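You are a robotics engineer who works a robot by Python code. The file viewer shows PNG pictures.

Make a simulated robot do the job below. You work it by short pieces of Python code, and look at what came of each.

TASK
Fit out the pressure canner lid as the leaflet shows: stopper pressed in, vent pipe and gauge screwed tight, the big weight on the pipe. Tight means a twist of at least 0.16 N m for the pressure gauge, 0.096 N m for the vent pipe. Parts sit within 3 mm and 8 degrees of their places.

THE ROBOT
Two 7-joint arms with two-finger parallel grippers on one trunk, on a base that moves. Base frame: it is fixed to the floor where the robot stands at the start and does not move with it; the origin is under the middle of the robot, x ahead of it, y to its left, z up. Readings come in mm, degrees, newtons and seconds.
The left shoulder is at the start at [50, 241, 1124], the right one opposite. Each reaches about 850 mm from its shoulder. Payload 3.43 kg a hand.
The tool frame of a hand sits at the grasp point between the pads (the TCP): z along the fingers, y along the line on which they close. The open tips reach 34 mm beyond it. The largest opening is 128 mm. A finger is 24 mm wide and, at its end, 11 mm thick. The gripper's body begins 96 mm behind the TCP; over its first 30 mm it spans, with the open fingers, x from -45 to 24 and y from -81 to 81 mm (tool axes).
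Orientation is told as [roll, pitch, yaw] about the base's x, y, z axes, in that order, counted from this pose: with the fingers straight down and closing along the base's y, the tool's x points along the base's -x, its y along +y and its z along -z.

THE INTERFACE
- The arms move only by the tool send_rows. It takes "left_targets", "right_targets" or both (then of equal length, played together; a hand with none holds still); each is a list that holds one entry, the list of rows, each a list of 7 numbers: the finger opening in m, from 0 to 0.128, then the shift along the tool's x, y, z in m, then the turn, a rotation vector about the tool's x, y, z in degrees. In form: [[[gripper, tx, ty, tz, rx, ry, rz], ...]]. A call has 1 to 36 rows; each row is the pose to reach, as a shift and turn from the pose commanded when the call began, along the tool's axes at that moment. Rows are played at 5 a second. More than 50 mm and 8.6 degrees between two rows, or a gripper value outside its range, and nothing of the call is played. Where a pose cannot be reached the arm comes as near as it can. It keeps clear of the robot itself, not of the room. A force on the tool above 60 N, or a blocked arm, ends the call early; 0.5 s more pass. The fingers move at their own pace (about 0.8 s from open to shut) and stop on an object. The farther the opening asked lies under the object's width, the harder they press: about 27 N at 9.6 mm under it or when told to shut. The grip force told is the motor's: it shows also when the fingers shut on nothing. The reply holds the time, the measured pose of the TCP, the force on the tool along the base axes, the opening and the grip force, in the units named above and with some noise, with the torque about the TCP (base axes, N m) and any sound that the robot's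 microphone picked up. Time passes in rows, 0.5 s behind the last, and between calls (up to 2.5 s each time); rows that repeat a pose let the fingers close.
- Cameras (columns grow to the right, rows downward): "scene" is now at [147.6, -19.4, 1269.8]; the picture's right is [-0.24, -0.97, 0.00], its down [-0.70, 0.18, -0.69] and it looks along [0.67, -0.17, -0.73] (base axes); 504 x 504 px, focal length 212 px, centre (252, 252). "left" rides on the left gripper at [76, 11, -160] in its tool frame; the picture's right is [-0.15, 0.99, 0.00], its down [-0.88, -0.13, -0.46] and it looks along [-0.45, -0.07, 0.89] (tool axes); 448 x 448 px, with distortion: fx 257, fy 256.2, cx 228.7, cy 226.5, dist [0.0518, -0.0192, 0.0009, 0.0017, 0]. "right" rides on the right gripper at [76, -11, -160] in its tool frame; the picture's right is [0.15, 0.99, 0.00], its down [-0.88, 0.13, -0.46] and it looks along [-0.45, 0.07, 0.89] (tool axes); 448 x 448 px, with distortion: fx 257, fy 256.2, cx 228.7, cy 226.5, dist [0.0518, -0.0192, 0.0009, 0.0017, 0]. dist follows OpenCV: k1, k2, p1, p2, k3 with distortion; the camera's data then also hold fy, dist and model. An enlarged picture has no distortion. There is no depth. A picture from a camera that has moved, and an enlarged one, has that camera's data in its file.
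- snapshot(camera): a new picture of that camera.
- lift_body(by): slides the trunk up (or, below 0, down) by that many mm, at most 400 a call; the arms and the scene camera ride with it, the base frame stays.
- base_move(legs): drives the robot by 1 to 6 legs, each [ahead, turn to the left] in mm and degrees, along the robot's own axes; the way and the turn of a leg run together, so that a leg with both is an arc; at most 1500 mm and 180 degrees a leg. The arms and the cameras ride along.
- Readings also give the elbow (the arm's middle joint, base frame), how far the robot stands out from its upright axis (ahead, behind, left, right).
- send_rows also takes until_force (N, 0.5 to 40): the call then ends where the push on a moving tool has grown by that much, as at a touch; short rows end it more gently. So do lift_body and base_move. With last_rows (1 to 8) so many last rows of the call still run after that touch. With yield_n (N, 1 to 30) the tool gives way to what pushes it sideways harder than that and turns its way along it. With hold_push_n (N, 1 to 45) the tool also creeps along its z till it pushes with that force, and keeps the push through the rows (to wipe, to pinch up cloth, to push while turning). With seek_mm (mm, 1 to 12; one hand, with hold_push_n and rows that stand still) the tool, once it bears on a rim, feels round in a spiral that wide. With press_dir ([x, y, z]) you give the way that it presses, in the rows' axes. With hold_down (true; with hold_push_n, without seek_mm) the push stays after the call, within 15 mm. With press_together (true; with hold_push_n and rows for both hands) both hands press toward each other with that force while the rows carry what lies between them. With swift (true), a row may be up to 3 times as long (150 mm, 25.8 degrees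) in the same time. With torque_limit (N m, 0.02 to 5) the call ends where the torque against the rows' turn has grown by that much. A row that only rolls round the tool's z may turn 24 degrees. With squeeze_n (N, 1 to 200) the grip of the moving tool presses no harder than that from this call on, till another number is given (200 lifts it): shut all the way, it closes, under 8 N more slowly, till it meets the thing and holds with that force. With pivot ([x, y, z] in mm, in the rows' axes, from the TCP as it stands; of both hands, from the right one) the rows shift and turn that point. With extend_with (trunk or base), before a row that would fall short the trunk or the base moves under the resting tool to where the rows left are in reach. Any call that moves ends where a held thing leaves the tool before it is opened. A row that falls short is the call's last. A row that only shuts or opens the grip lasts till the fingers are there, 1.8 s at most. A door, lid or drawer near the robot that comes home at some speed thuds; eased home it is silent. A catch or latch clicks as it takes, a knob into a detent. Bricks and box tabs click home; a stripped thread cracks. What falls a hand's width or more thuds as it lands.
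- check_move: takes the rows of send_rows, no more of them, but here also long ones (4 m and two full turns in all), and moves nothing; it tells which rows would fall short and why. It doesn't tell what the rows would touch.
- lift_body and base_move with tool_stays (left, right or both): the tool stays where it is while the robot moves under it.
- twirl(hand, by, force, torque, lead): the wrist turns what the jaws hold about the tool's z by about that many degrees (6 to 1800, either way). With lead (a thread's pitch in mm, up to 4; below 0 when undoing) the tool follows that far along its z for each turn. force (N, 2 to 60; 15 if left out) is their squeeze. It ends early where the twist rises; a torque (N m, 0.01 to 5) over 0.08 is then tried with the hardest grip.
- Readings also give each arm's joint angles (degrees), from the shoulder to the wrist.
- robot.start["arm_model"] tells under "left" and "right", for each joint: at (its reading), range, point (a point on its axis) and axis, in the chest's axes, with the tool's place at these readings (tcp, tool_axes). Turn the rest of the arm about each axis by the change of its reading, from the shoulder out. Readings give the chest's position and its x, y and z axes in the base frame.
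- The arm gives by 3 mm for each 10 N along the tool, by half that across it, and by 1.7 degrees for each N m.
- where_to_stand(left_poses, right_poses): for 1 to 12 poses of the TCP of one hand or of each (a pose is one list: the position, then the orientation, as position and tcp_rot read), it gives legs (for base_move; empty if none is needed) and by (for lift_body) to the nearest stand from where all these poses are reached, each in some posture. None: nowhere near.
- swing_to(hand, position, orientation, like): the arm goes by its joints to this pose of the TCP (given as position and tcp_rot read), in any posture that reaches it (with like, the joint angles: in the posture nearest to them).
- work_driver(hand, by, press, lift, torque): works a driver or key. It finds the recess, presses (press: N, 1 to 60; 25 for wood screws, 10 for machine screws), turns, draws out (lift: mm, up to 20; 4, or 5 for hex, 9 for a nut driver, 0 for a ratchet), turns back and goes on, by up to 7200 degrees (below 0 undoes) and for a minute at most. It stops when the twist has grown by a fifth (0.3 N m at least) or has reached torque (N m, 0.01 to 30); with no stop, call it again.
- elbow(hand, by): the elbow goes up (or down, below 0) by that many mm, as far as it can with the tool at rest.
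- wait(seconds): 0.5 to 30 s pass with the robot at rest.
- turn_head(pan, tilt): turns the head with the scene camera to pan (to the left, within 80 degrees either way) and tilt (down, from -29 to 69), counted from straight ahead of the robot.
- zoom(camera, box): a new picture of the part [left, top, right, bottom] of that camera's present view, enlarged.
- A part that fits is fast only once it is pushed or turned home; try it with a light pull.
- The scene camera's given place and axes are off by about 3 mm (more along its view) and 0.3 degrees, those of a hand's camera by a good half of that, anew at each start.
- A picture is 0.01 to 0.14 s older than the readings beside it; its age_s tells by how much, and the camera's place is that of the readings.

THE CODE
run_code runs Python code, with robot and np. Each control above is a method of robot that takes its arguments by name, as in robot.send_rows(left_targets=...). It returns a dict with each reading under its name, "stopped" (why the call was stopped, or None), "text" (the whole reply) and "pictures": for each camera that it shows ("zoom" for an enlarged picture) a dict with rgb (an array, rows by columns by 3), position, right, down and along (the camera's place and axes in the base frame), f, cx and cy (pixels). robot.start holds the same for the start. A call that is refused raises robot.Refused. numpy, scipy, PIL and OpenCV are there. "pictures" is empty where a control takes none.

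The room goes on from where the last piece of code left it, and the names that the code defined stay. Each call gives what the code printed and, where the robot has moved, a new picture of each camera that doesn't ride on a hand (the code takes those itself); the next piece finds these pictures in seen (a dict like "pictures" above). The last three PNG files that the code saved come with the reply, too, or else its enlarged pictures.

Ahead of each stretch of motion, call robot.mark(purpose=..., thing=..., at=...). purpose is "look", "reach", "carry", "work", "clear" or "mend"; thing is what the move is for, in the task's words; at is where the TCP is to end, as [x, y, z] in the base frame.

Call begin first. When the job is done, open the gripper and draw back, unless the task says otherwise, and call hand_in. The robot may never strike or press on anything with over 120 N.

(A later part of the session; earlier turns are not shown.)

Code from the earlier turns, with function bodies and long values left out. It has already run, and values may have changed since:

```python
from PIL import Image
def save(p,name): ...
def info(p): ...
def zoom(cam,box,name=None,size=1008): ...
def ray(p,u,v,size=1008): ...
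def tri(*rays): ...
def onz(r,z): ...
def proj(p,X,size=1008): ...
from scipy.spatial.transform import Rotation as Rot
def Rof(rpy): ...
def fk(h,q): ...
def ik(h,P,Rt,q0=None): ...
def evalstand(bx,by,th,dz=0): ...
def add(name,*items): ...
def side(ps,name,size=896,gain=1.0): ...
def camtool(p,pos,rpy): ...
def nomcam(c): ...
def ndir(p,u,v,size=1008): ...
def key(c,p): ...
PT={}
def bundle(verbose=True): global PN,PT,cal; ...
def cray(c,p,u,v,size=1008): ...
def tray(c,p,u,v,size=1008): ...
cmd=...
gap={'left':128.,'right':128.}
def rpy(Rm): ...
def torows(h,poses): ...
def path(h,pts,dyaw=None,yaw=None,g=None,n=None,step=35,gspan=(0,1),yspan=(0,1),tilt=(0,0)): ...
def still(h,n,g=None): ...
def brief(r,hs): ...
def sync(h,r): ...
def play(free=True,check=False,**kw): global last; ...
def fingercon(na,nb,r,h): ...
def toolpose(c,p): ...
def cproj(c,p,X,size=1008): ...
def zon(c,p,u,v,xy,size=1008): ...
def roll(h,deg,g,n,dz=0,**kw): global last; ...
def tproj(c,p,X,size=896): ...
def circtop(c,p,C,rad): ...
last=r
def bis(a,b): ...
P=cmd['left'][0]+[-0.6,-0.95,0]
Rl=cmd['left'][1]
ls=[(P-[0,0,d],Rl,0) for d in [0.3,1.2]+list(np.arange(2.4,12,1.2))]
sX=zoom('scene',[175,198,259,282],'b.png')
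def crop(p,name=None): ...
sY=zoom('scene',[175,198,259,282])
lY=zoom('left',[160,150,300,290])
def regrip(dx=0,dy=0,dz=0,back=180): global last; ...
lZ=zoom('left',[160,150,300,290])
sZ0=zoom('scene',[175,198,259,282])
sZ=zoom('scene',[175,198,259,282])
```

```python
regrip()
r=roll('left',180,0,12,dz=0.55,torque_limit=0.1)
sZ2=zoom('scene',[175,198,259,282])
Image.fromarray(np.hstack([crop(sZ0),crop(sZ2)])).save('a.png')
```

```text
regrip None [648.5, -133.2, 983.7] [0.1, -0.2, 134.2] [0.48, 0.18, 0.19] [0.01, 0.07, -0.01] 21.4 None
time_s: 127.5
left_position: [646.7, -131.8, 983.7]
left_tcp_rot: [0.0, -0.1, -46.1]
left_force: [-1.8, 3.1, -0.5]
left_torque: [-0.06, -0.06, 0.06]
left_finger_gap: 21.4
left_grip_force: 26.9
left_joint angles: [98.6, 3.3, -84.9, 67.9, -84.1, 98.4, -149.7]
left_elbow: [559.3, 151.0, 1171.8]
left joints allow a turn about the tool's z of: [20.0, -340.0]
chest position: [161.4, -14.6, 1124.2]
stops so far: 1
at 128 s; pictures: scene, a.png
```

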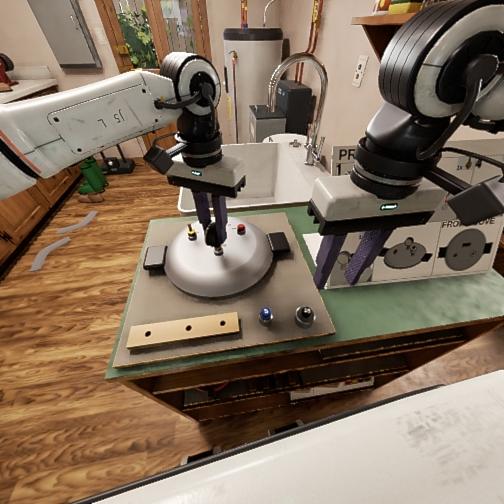

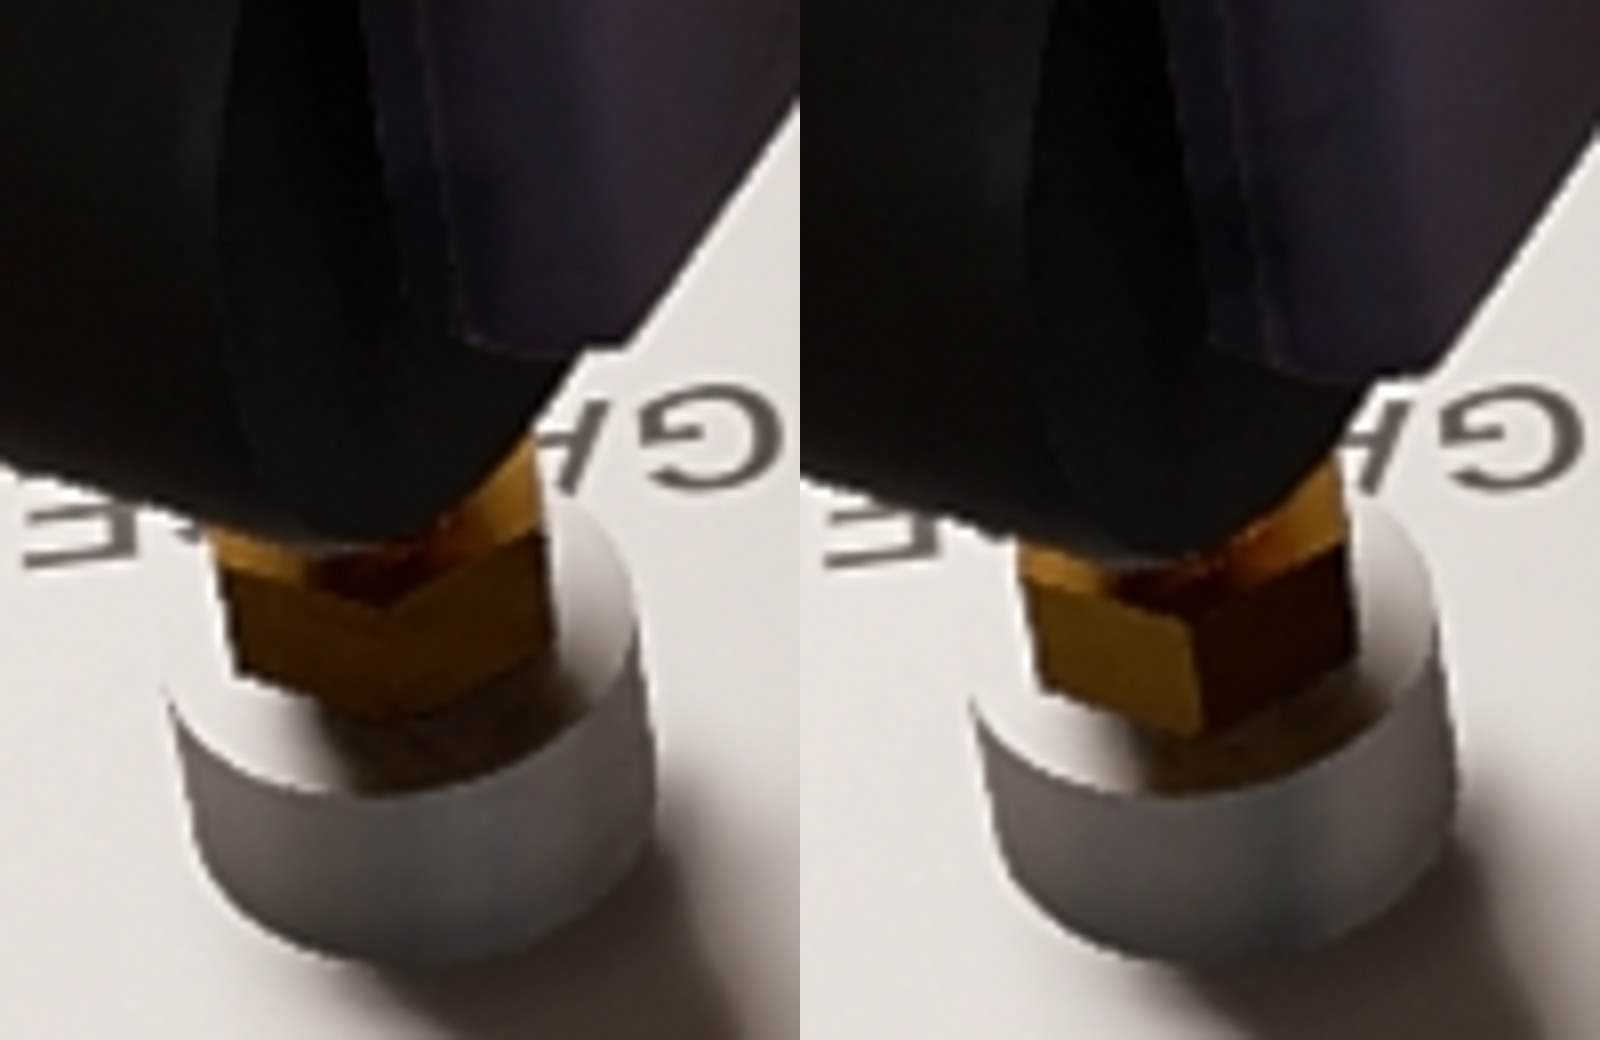

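```python
regrip(dx=0.8)
r=roll('left',180,0,16,dz=0.5,torque_limit=0.1)
sZ3=zoom('scene',[175,198,259,282])
Image.fromarray(np.hstack([crop(sZ2),crop(sZ3)])).save('a.png')
```

```text
regrip None [646.3, -131.4, 983.5] [0.1, 0.2, 134.0] [0.53, 0.57, 0.24] [-0.01, 0.01, 0.01] 21.4 None
time_s: 135.8
left_position: [647.5, -133.1, 983.3]
left_tcp_rot: [0.1, 0.1, -46.3]
left_force: [4.7, -1.8, -0.2]
left_torque: [0.07, 0.09, -0.01]
left_finger_gap: 21.4
left_grip_force: 27.4
left_joint angles: [98.9, 3.1, -85.2, 67.5, -83.7, 98.3, -150.1]
left_elbow: [555.9, 153.3, 1172.6]
left joints allow a turn about the tool's z of: [20.0, -340.0]
chest position: [162.0, -16.6, 1123.6]
stops so far: 1
at 136 s; pictures: scene, a.png
```

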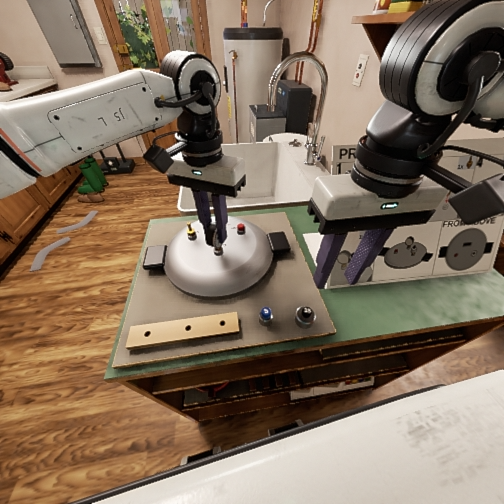

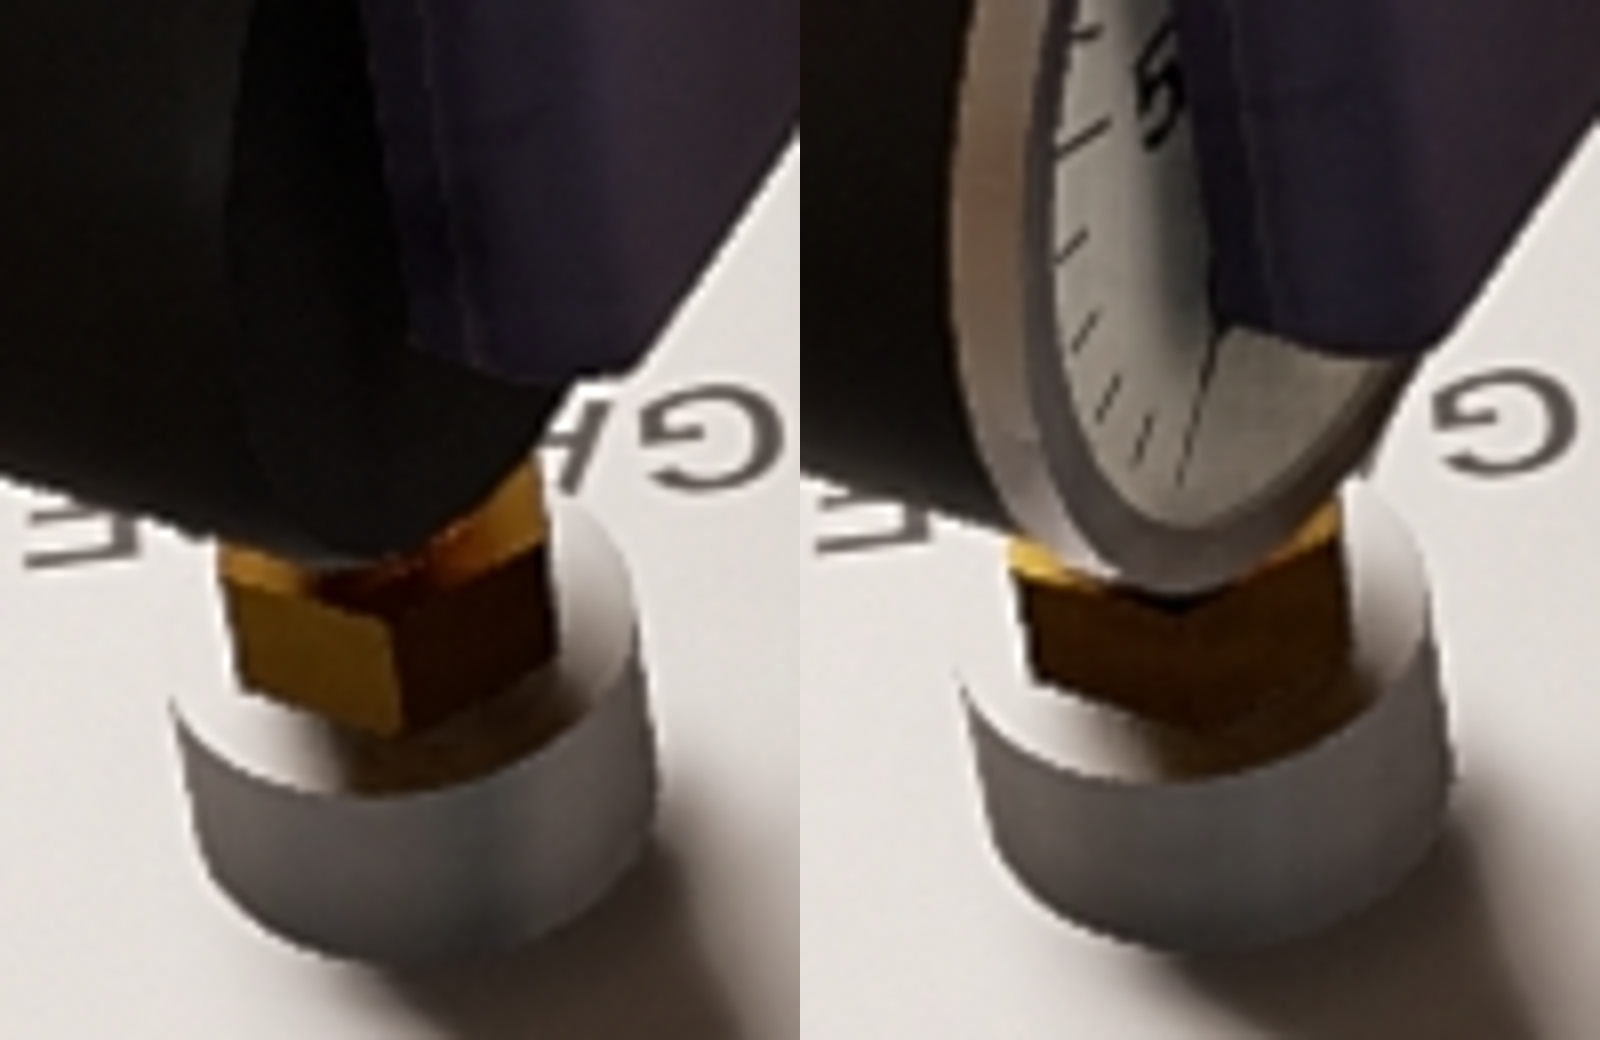

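```python
regrip(dx=-0.45,dy=0.15)
r=roll('left',180,0,26,dz=0.45,torque_limit=0.1)
sZ4=zoom('scene',[175,198,259,282],'b.png')
Image.fromarray(np.hstack([crop(sZ3),crop(sZ4)])).save('a.png')
```

```text
regrip None [648.3, -131.9, 982.9] [0.1, 0.1, 134.0] [-0.26, 0.08, 0.05] [0.04, -0.02, -0.01] 21.4 None
time_s: 146.5
left_position: [648.6, -132.2, 982.4]
left_tcp_rot: [-0.2, 0.1, -46.1]
left_force: [0.0, 0.0, 0.1]
left_torque: [-0.01, 0.0, 0.06]
left_finger_gap: 21.0
left_grip_force: 26.7
left_joint angles: [98.1, 3.2, -84.1, 67.5, -84.6, 98.9, -149.9]
left_elbow: [561.7, 151.6, 1170.6]
left joints allow a turn about the tool's z of: [20.0, -340.0]
chest position: [161.4, -16.4, 1123.6]
stops so far: 1
at 146 s; pictures: scene, b.png, a.png
```

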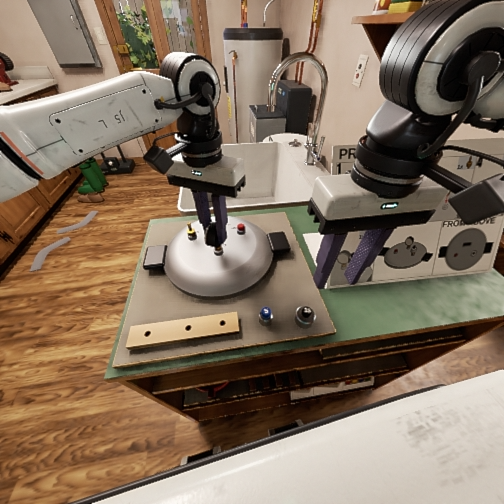

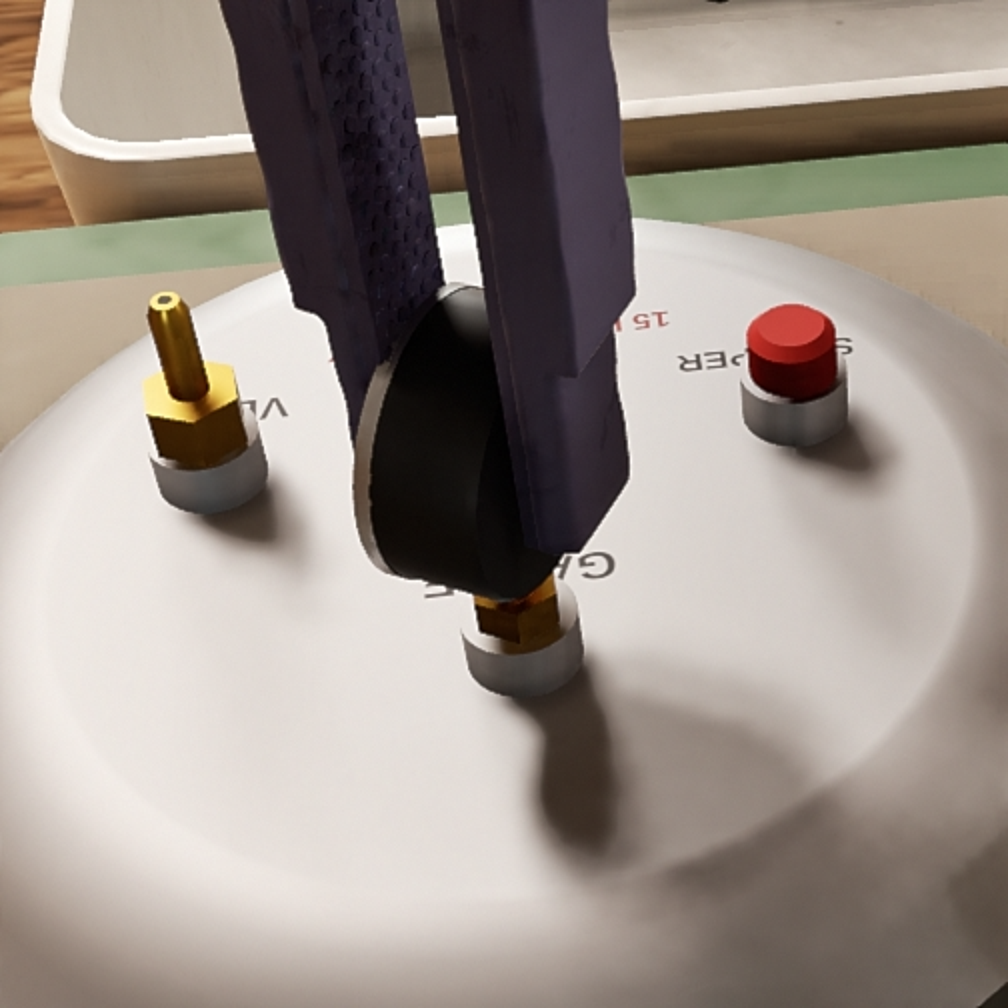

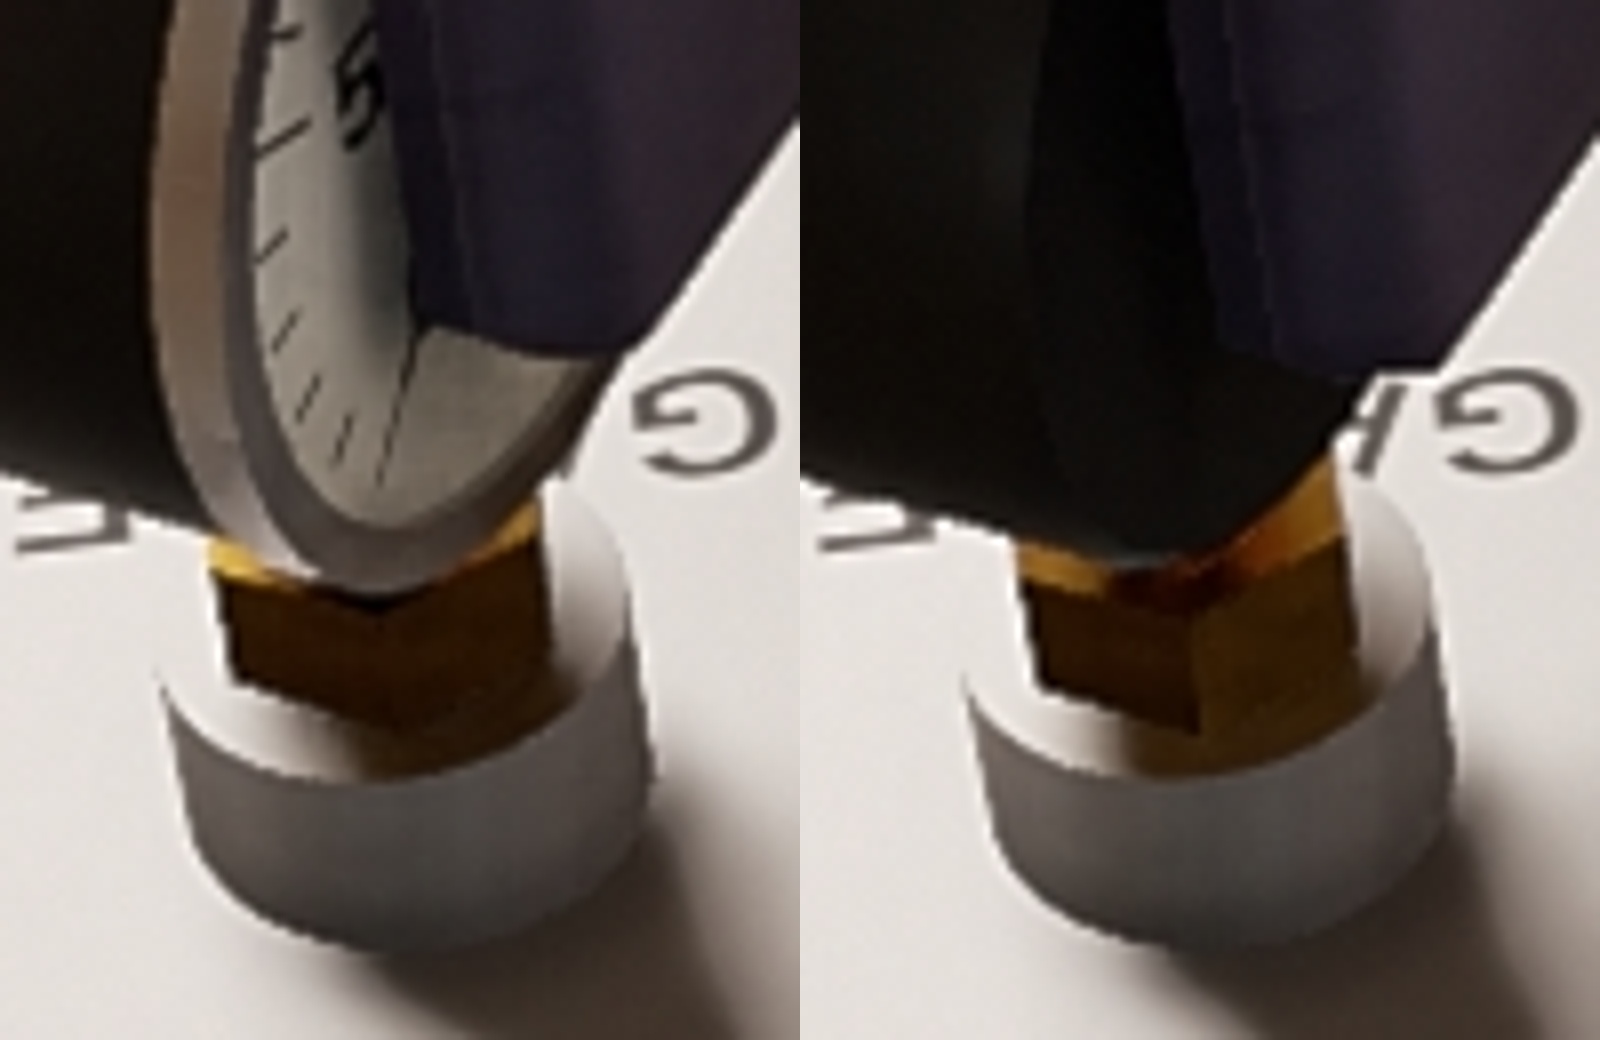

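```python
regrip()
r=roll('left',60,0,24,dz=0.1,torque_limit=0.24)
sZ5=zoom('scene',[175,198,259,282],'b.png')
```

```text
regrip None [648.5, -132.1, 983.0] [0.1, -0.2, 133.9] [0.48, -0.09, 0.18] [0.0, 0.03, -0.02] 21.0 None
time_s: 157.3
left_position: [648.4, -132.2, 982.8]
left_tcp_rot: [0.3, -0.1, 83.2]
left_force: [0.5, 0.7, 0.1]
left_torque: [0.03, 0.0, -0.21]
left_finger_gap: 21.0
left_grip_force: 27.1
left_joint angles: [101.0, 3.2, -88.5, 67.3, -80.4, 96.3, -20.9]
left_elbow: [556.7, 150.3, 1185.5]
left joints allow a turn about the tool's z of: [150.0, -210.0]
chest position: [161.6, -16.4, 1123.1]
stops so far: 1
stopped in row 21 (left hand): the torque grew by the amount asked; the commanded pose is now the measured one
at 157 s; pictures: scene, b.png
```

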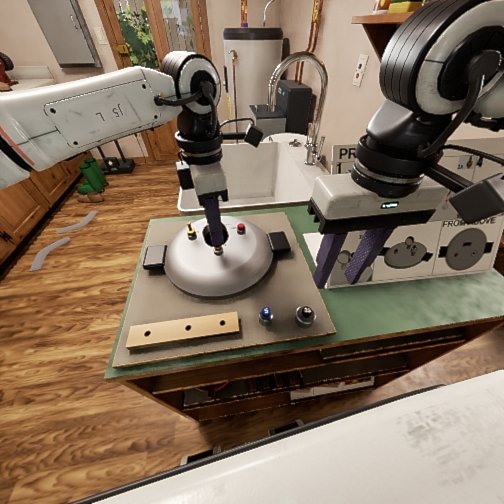

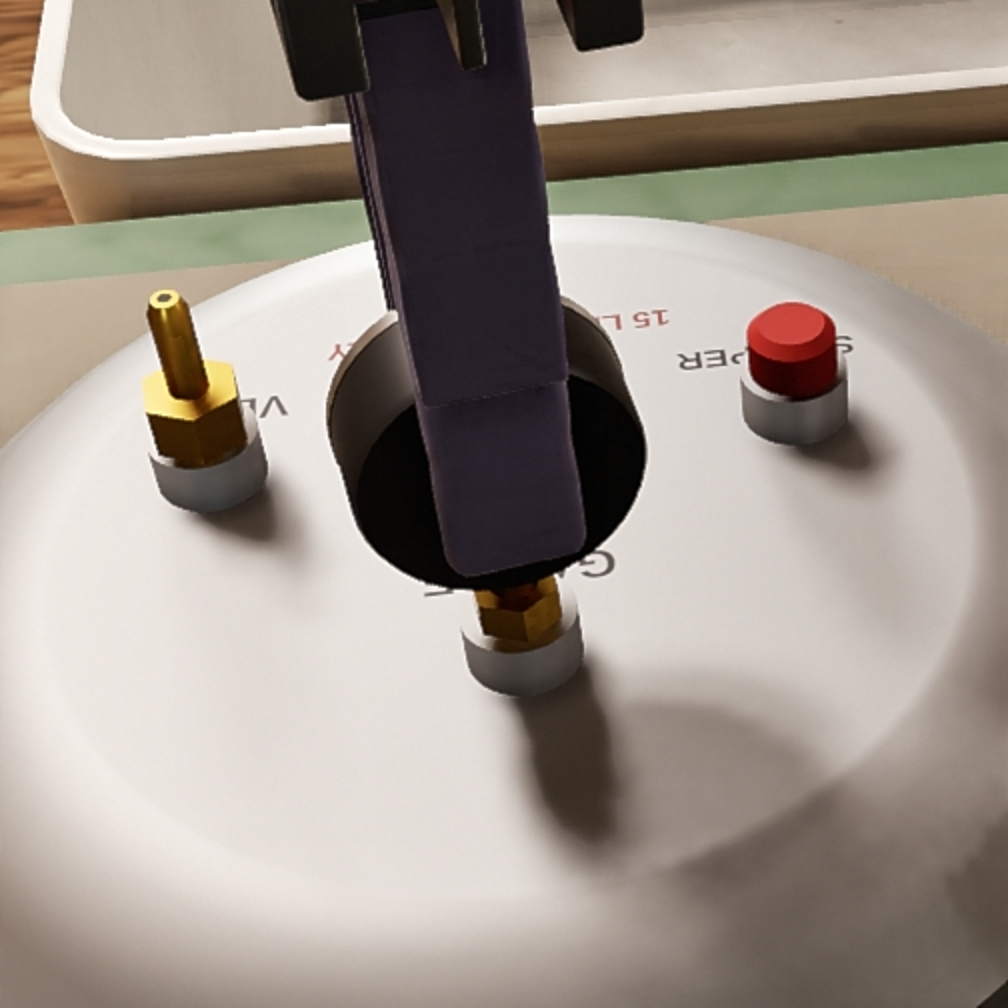

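```python
r=roll('left',3.5,0,4)
r=robot.wait(seconds=0.5); print(r['left_torque'],r['left_tcp_rot'],r['left_mean force'])
```

```text
time_s: 159.0
left_position: [648.5, -132.2, 982.8]
left_tcp_rot: [0.4, -0.1, 80.6]
left_force: [-1.0, 0.9, -2.6]
left_torque: [-0.08, -0.04, 0.25]
left_finger_gap: 21.0
left_grip_force: 27.3
left_joint angles: [100.9, 3.2, -88.4, 67.2, -80.4, 96.5, -23.7]
left_elbow: [555.1, 149.8, 1180.2]
left joints allow a turn about the tool's z of: [140.0, -200.0]
chest position: [161.7, -16.4, 1123.1]
stops so far: 1
[0.0, -0.02, 0.25] [0.4, -0.1, 80.6] [-0.88, 0.41, -2.87]
at 160 s; pictures: scene
```

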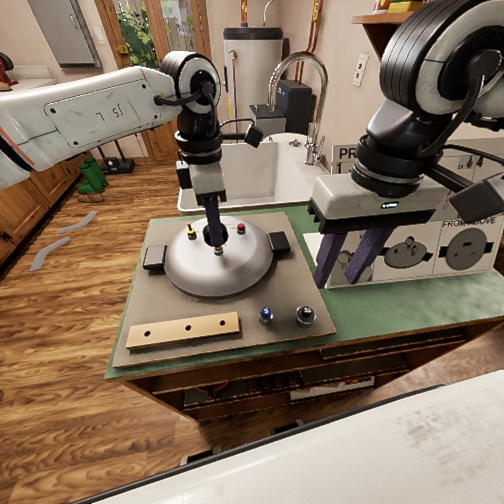

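```python
sync('left',r)
sZ6=zoom('scene',[175,198,259,282],'a.png')
lZ6=zoom('left',[70,60,330,320],'b.png')
```

```text
at 160 s; pictures: a.png, b.png
```

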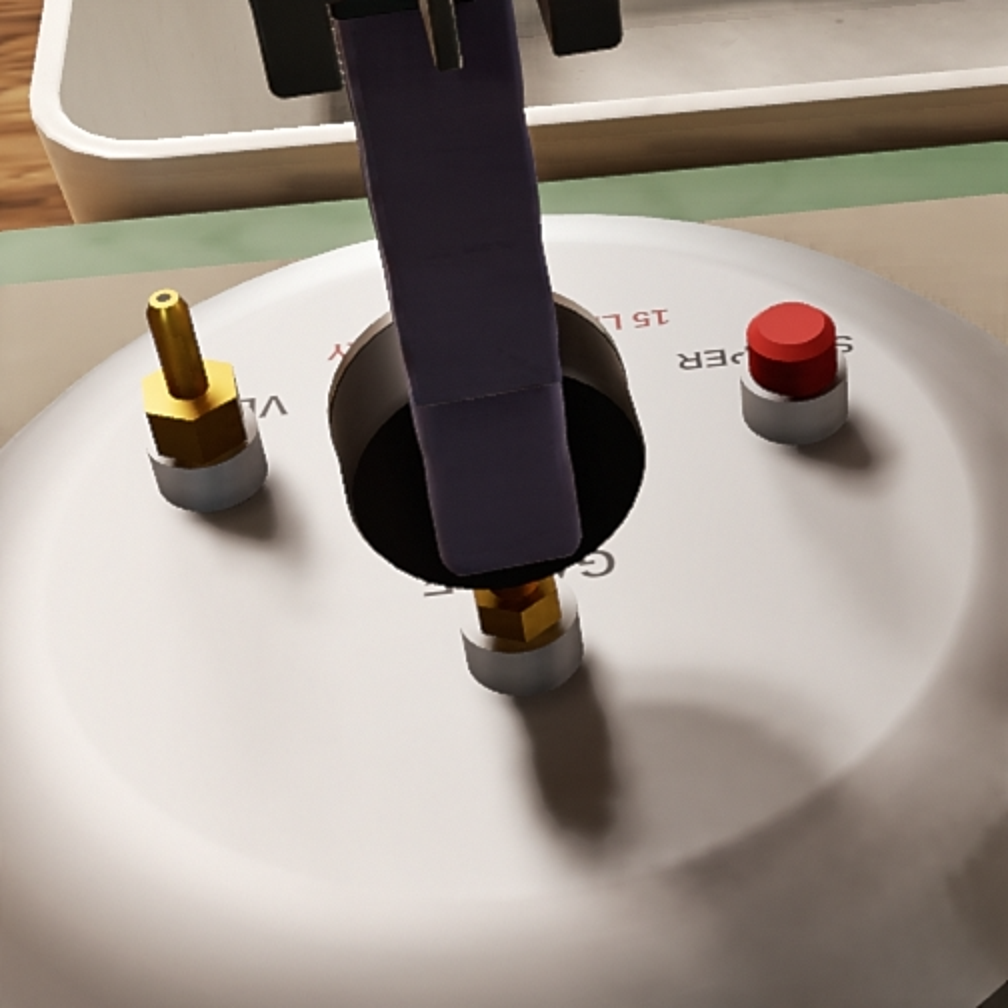

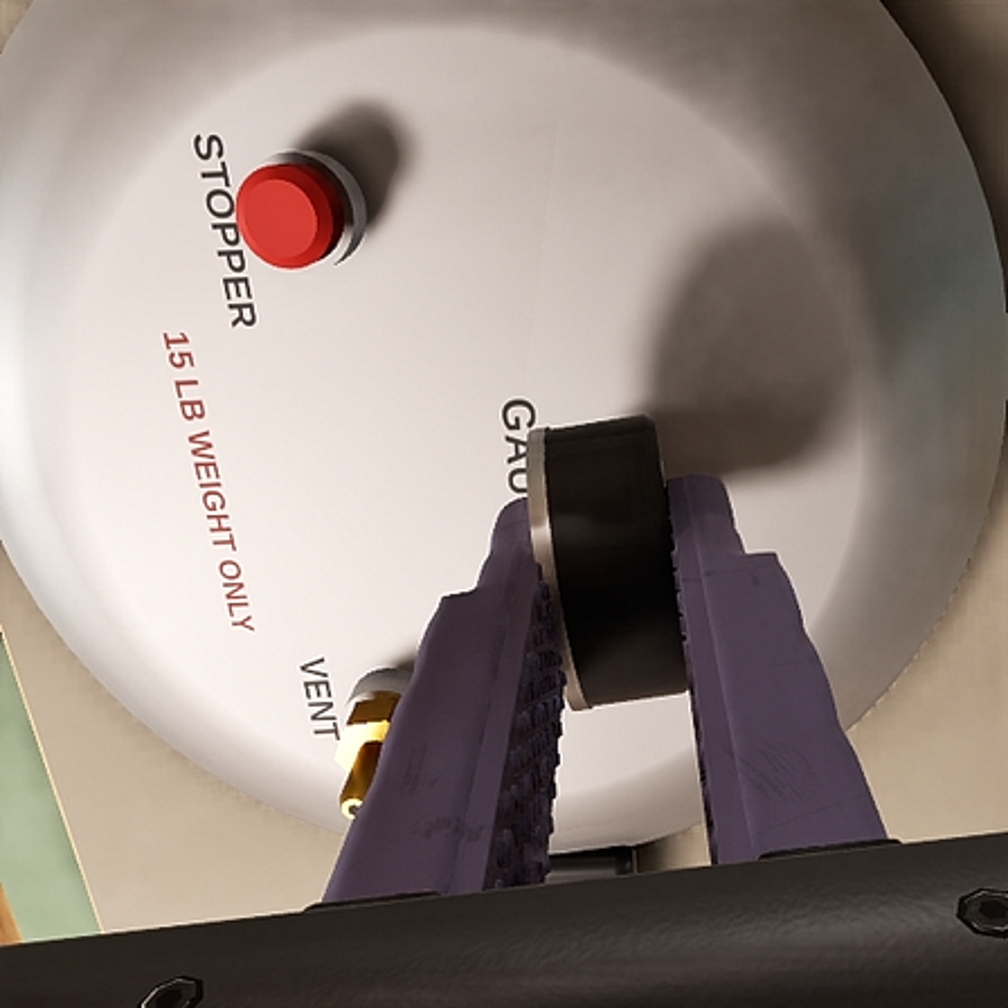

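```python
a=onz(tray('l',lZ6,277,217),982.8-926.3); b=onz(tray('l',lZ6,352,808),982.8-949.8); print(a,b,np.degrees(np.arctan2((a-b)[1],(a-b)[0])))
a=onz(tray('l',lZ6,164,335),982.8-902); b=onz(tray('l',lZ6,231,630),982.8-902); print(np.degrees(np.arctan2((a-b)[1],(a-b)[0])))
p=zoom('left',[160,150,300,290],'a.png')
```

```text
[ 68.7 -58.   56.5] [-56.2 -71.   33. ] 5.942135835450754
6.648185850596866
at 160 s; pictures: a.png
```

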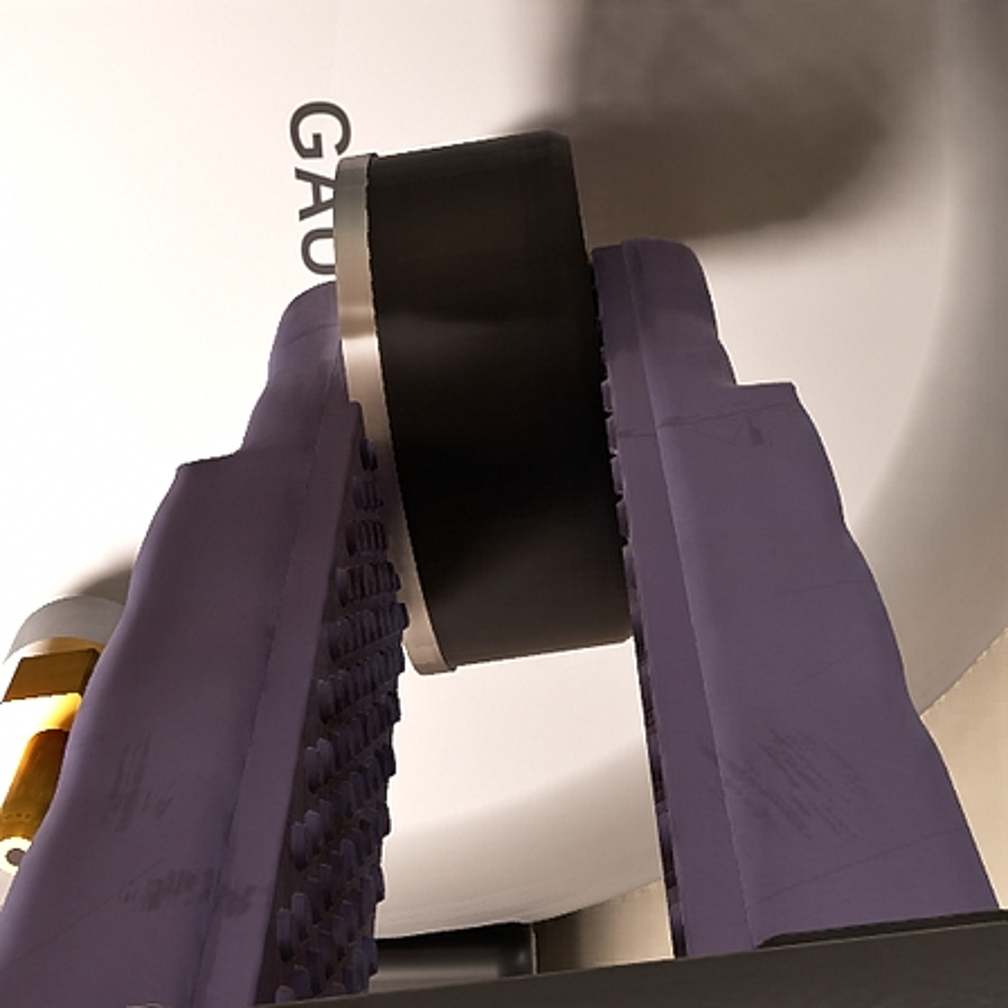

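```python
a=onz(tray('l',p,375,153),31); b=onz(tray('l',p,456,670),10.5); print(a,b,np.degrees(np.arctan2((a-b)[1],(a-b)[0])))
a=onz(tray('l',lZ,333,132,896),31); b=onz(tray('l',lZ,402,591,896),10.5); print(a,b,np.degrees(np.arctan2((a-b)[1],(a-b)[0])))
```

```text
[26.1 -9.6 31. ] [-24.5  -8.7  10.5] -1.0189874453679244
[26.6 -9.6 31. ] [-23.9  -9.   10.5] -0.6807099057474295
at 160 s; pictures: none, as the robot has not moved
```

```python
r=roll('left',1.6,0,3)
if not r.get('heard') and r['left_torque'][2]>0.19:
    robot.mark(purpose='clear',thing='pressure gauge',at=[600,140,1080])
    P=cmd['left'][0].copy(); Rl=cmd['left'][1]; gap['left']=60
    ls=[(P,Rl,60)]*3+path('left',[P+[0,0,55],P+[0,0,95],[600,140,1080]],yaw=30,yspan=(.25,1))
    play(left=ls,check=True)
    r=play(left=ls)
    sA2=zoom('scene',[175,198,259,282],'a.png')
    sW2=zoom('scene',[255,275,339,359],'b.png')
    p=robot.snapshot(camera='left')['pictures']['left']; Image.fromarray(p['rgb']).resize((896,896),Image.BICUBIC).save('c.png')
```

```text
time_s: 160.4
left_position: [648.5, -132.1, 982.8]
left_tcp_rot: [0.4, 0.0, 78.8]
left_force: [1.2, -1.3, 0.6]
left_torque: [-0.02, 0.03, 0.29]
left_finger_gap: 21.0
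left_grip_force: 27.5
left_joint angles: [100.9, 3.2, -88.3, 67.3, -80.5, 96.5, -25.3]
left_elbow: [555.1, 149.8, 1180.2]
left joints allow a turn about the tool's z of: [140.0, -200.0]
chest position: [161.9, -16.6, 1123.1]
stops so far: 1
every row is in reach
time_s: 165.5
left_position: [599.9, 139.7, 1079.0]
left_tcp_rot: [-0.1, -0.4, 29.9]
left_force: [0.3, -1.0, -0.6]
left_torque: [-0.02, 0.0, -0.02]
left_finger_gap: 60.1
left_grip_force: 0.1
left_joint angles: [119.5, 51.1, -90.9, 106.1, -65.8, 105.6, -80.8]
left_elbow: [482.0, 399.7, 1227.5]
left joints allow a turn about the tool's z of: [90.0, -270.0]
chest position: [161.5, -16.4, 1123.5]
stops so far: 1
left err [-0.1 -0.3 -1. ]
at 166 s; pictures: scene, a.png, b.png, c.png
```

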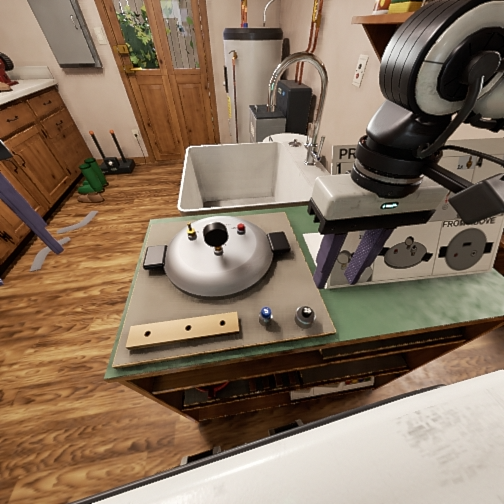

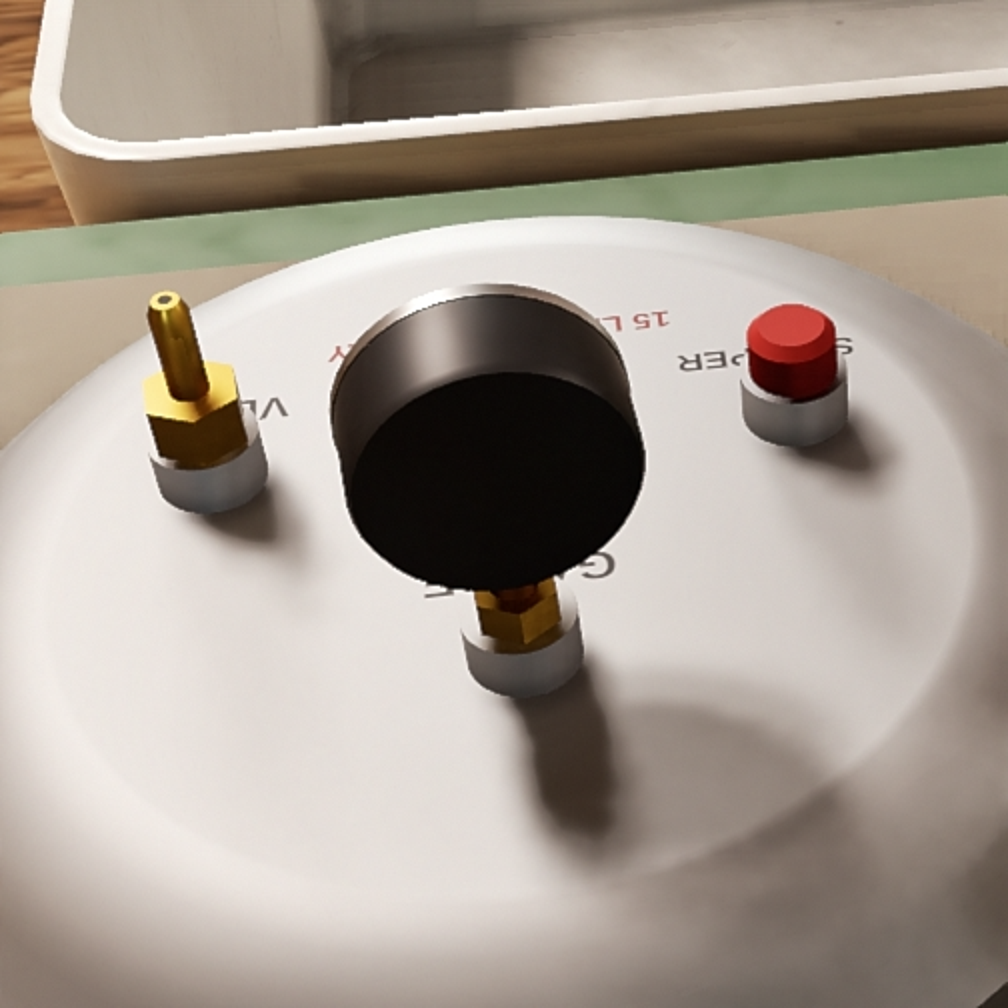

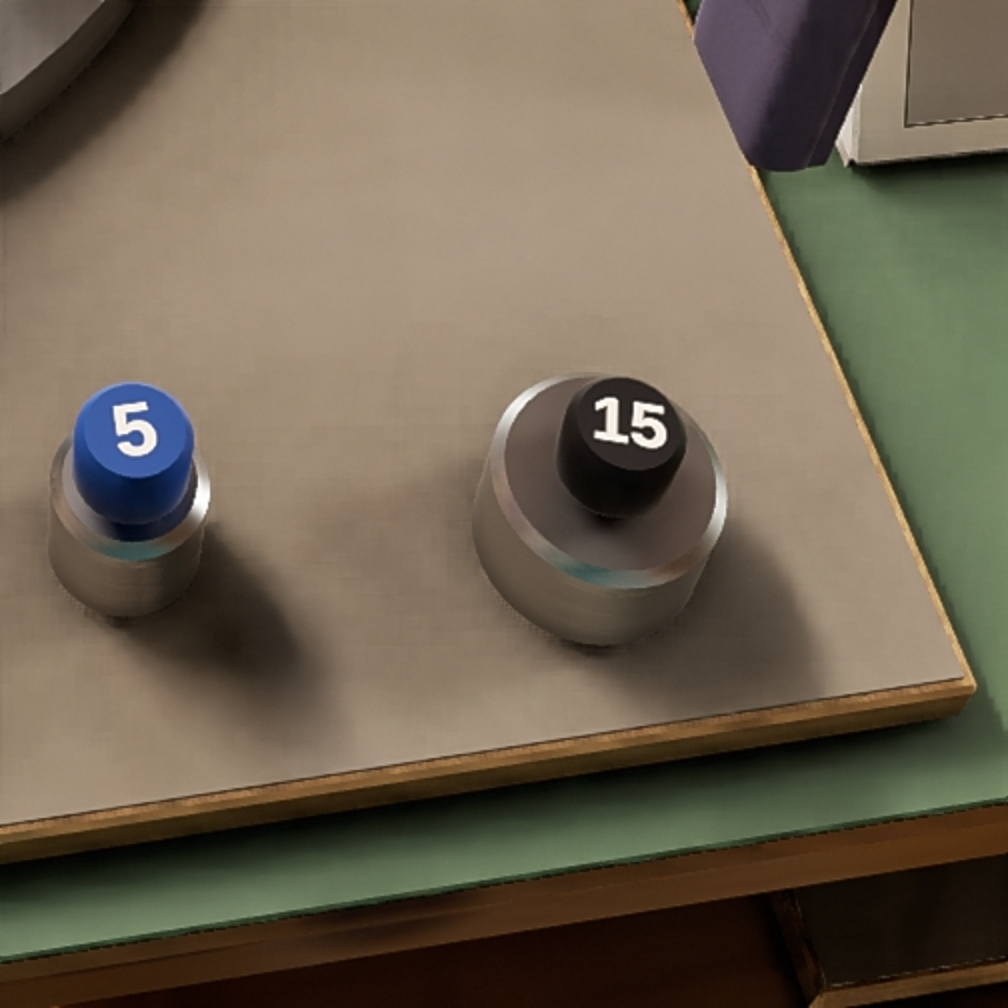

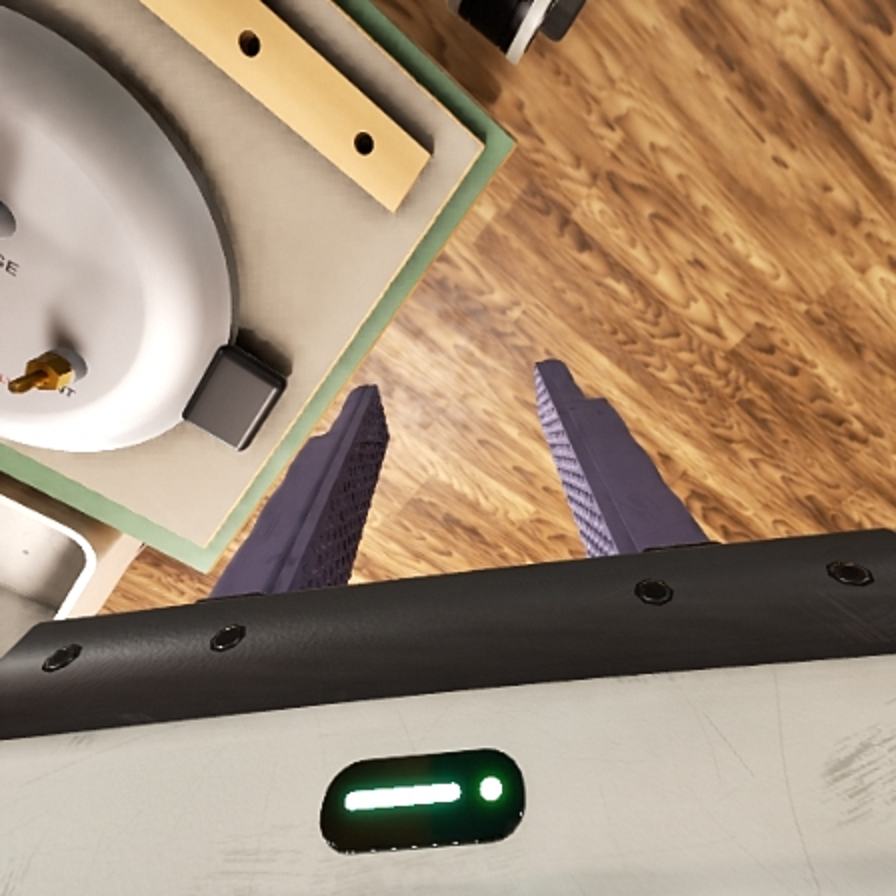

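```python
add('w15',('s',sW2,630,423.5)); add('tip3',('s',sA2,164.5,299.5)); add('stop3',('s',sA2,791,326))
bundle(False); W=PT['w15']; print(W,PT['tip3'])
print('body top',zon('s',sW2,608,479,W),'near base',onz(cray('s',sW2,600,647),862.5),'dia',np.linalg.norm(onz(cray('s',sW2,489,470),883)-onz(cray('s',sW2,728,495),883)),'knob',np.linalg.norm(onz(cray('s',sW2,558,455),895)-onz(cray('s',sW2,685,455),895)))
print(cmd['right'][0],last['right_position'])
cmd['right'][0]=(cmd['right'][0]+np.array(last['right_position']))/2
test=[(np.array([W[0],W[1],921.]),Rof([0,0,-5]),40),(np.array([W[0],W[1],1030.]),Rof([0,0,-5]),40),(np.array([724.4,-90.2,1050.]),Rof([0,0,10]),40),(np.array([724.4,-90.2,1020.]),Rof([0,0,10]),40),(np.array([724.4,-90.2,988.]),Rof([0,0,10]),40)]
play(right=test,check=True)
Rb=Rot.from_euler('z',-11,degrees=True).as_matrix(); c=np.array([161.7,-15.5,1124])
for P,Rm,g in test: print(ik('right',Rb.T@(P-c),Rb.T@Rm))
```

```text
[ 435.1693 -237.0806  899.4151] [724.575  -89.7737 948.6811]
body top [ 435.24 -237.03  880.21] near base [ 417.4 -226.9  862.5] dia 38.246045547219644 knob 20.08706051168263
[ 430.16 -269.62 1015.28] [430.7, -268.8, 1016.4]
every row is in reach
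(array([  93.,   49.,  -86.,  134.,  -84.,   93., -100.]), np.float64(0.0))
(array([ 106.,   47.,  -76.,  127.,  -65.,  103., -101.]), np.float64(0.0))
(array([ 108.,  -17.,  -91.,   21.,  -78.,  103., -162.]), np.float64(0.0))
(array([ 105.,  -13.,  -92.,   30.,  -79.,  100., -158.]), np.float64(0.0))
(array([ 102.,  -10.,  -92.,   35.,  -80.,   97., -155.]), np.float64(0.0))
at 166 s; pictures: scene
```

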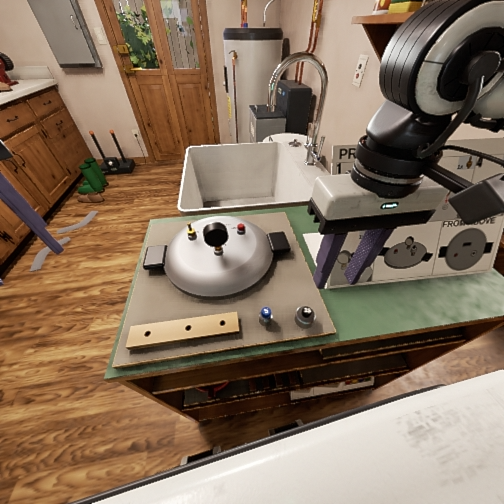

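```python
robot.mark(purpose='reach',thing='big weight',at=[435,-237,920])
ps=path('right',[[435.1,-237.2,990],[435.1,-237.2,945]],g=38,n=6)
r=play(right=ps)
rW=zoom('right',[170,150,290,270],'a.png')
```

```text
time_s: 167.2
right_position: [436.1, -236.6, 945.4]
right_tcp_rot: [-0.2, -0.1, -16.0]
right_force: [-0.4, 0.1, -0.7]
right_torque: [-0.01, 0.02, 0.03]
right_finger_gap: 38.7
right_grip_force: 0.2
right_joint angles: [109.2, 48.4, -96.9, 133.3, -75.6, 87.0, -91.3]
right_elbow: [327.5, -514.2, 1191.4]
right joints allow a turn about the tool's z of: [280.0, -80.0]
chest position: [161.5, -16.4, 1123.5]
stops so far: 1
right err [1.  0.6 0.4]
at 167 s; pictures: scene, a.png
```

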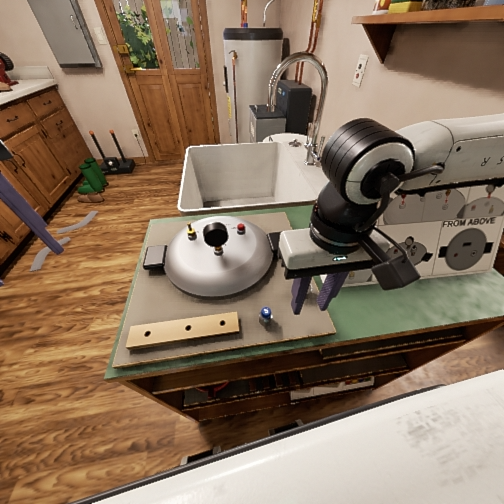

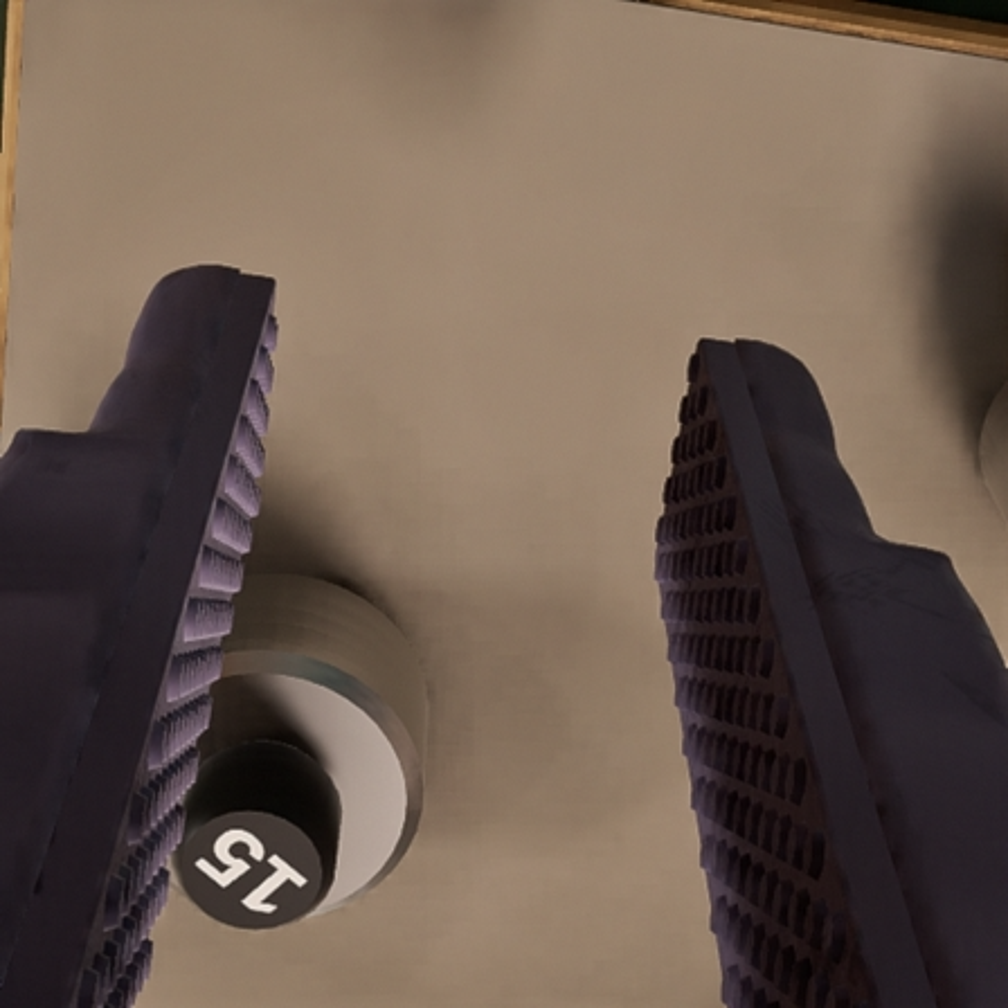

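```python
info(rW)
print(onz(cray('r',rW,250,870),900), cproj('r',rW,W))
sW3=zoom('scene',[255,275,339,359],'a.png')
p=robot.snapshot(camera='right')['pictures']['right']; Image.fromarray(p['rgb']).resize((896,896),Image.BICUBIC).save('c.png')
print(r['text'])
```

```text
{'position': array([ 360.1, -226.8, 1105.7]), 'right': array([ 0.1314,  0.9913, -0.0015]), 'down': array([ 0.8824, -0.1163,  0.4559]), 'along': array([ 0.4517, -0.0612, -0.8901]), 'f': 959.4, 'cx': 219.4, 'cy': 285.2, 'age_s': 0.12} (448, 448, 3)
[ 491.  -270.6  900. ] [473.3261 370.309 ]
time_s: 167.2
left_position: [599.8, 139.7, 1078.9]
left_tcp_rot: [-0.1, -0.3, 30.0]
left_force: [-0.1, -0.3, -0.5]
left_torque: [-0.01, 0.05, -0.02]
left_finger_gap: 60.1
left_grip_force: 0.0
left_joint angles: [119.5, 51.1, -90.9, 106.1, -65.8, 105.6, -80.8]
left_elbow: [482.0, 399.7, 1227.5]
right_position: [436.1, -236.6, 945.4]
right_tcp_rot: [-0.2, -0.1, -16.0]
right_force: [-0.4, 0.1, -0.7]
right_torque: [-0.01, 0.02, 0.03]
right_finger_gap: 38.7
right_grip_force: 0.2
right_joint angles: [109.2, 48.4, -96.9, 133.3, -75.6, 87.0, -91.3]
right_elbow: [327.5, -514.2, 1191.4]
right joints allow a turn about the tool's z of: [280.0, -80.0]
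trunk travel left (down, up): [-294.0, 107.0]
robot x, y, heading: [160.7, -16.0, -11.0]
stands out: [461.0, 280.0, 532.0, 521.0]
chest position: [161.5, -16.4, 1123.5]
chest axes: [[0.9815, -0.1916, 0.0], [0.1916, 0.9815, 0.0], [0.0, 0.0, 1.0]]
head pan, tilt: [-14.0, 46.6]
stops so far: 1
at 167 s; pictures: a.png, c.png
```

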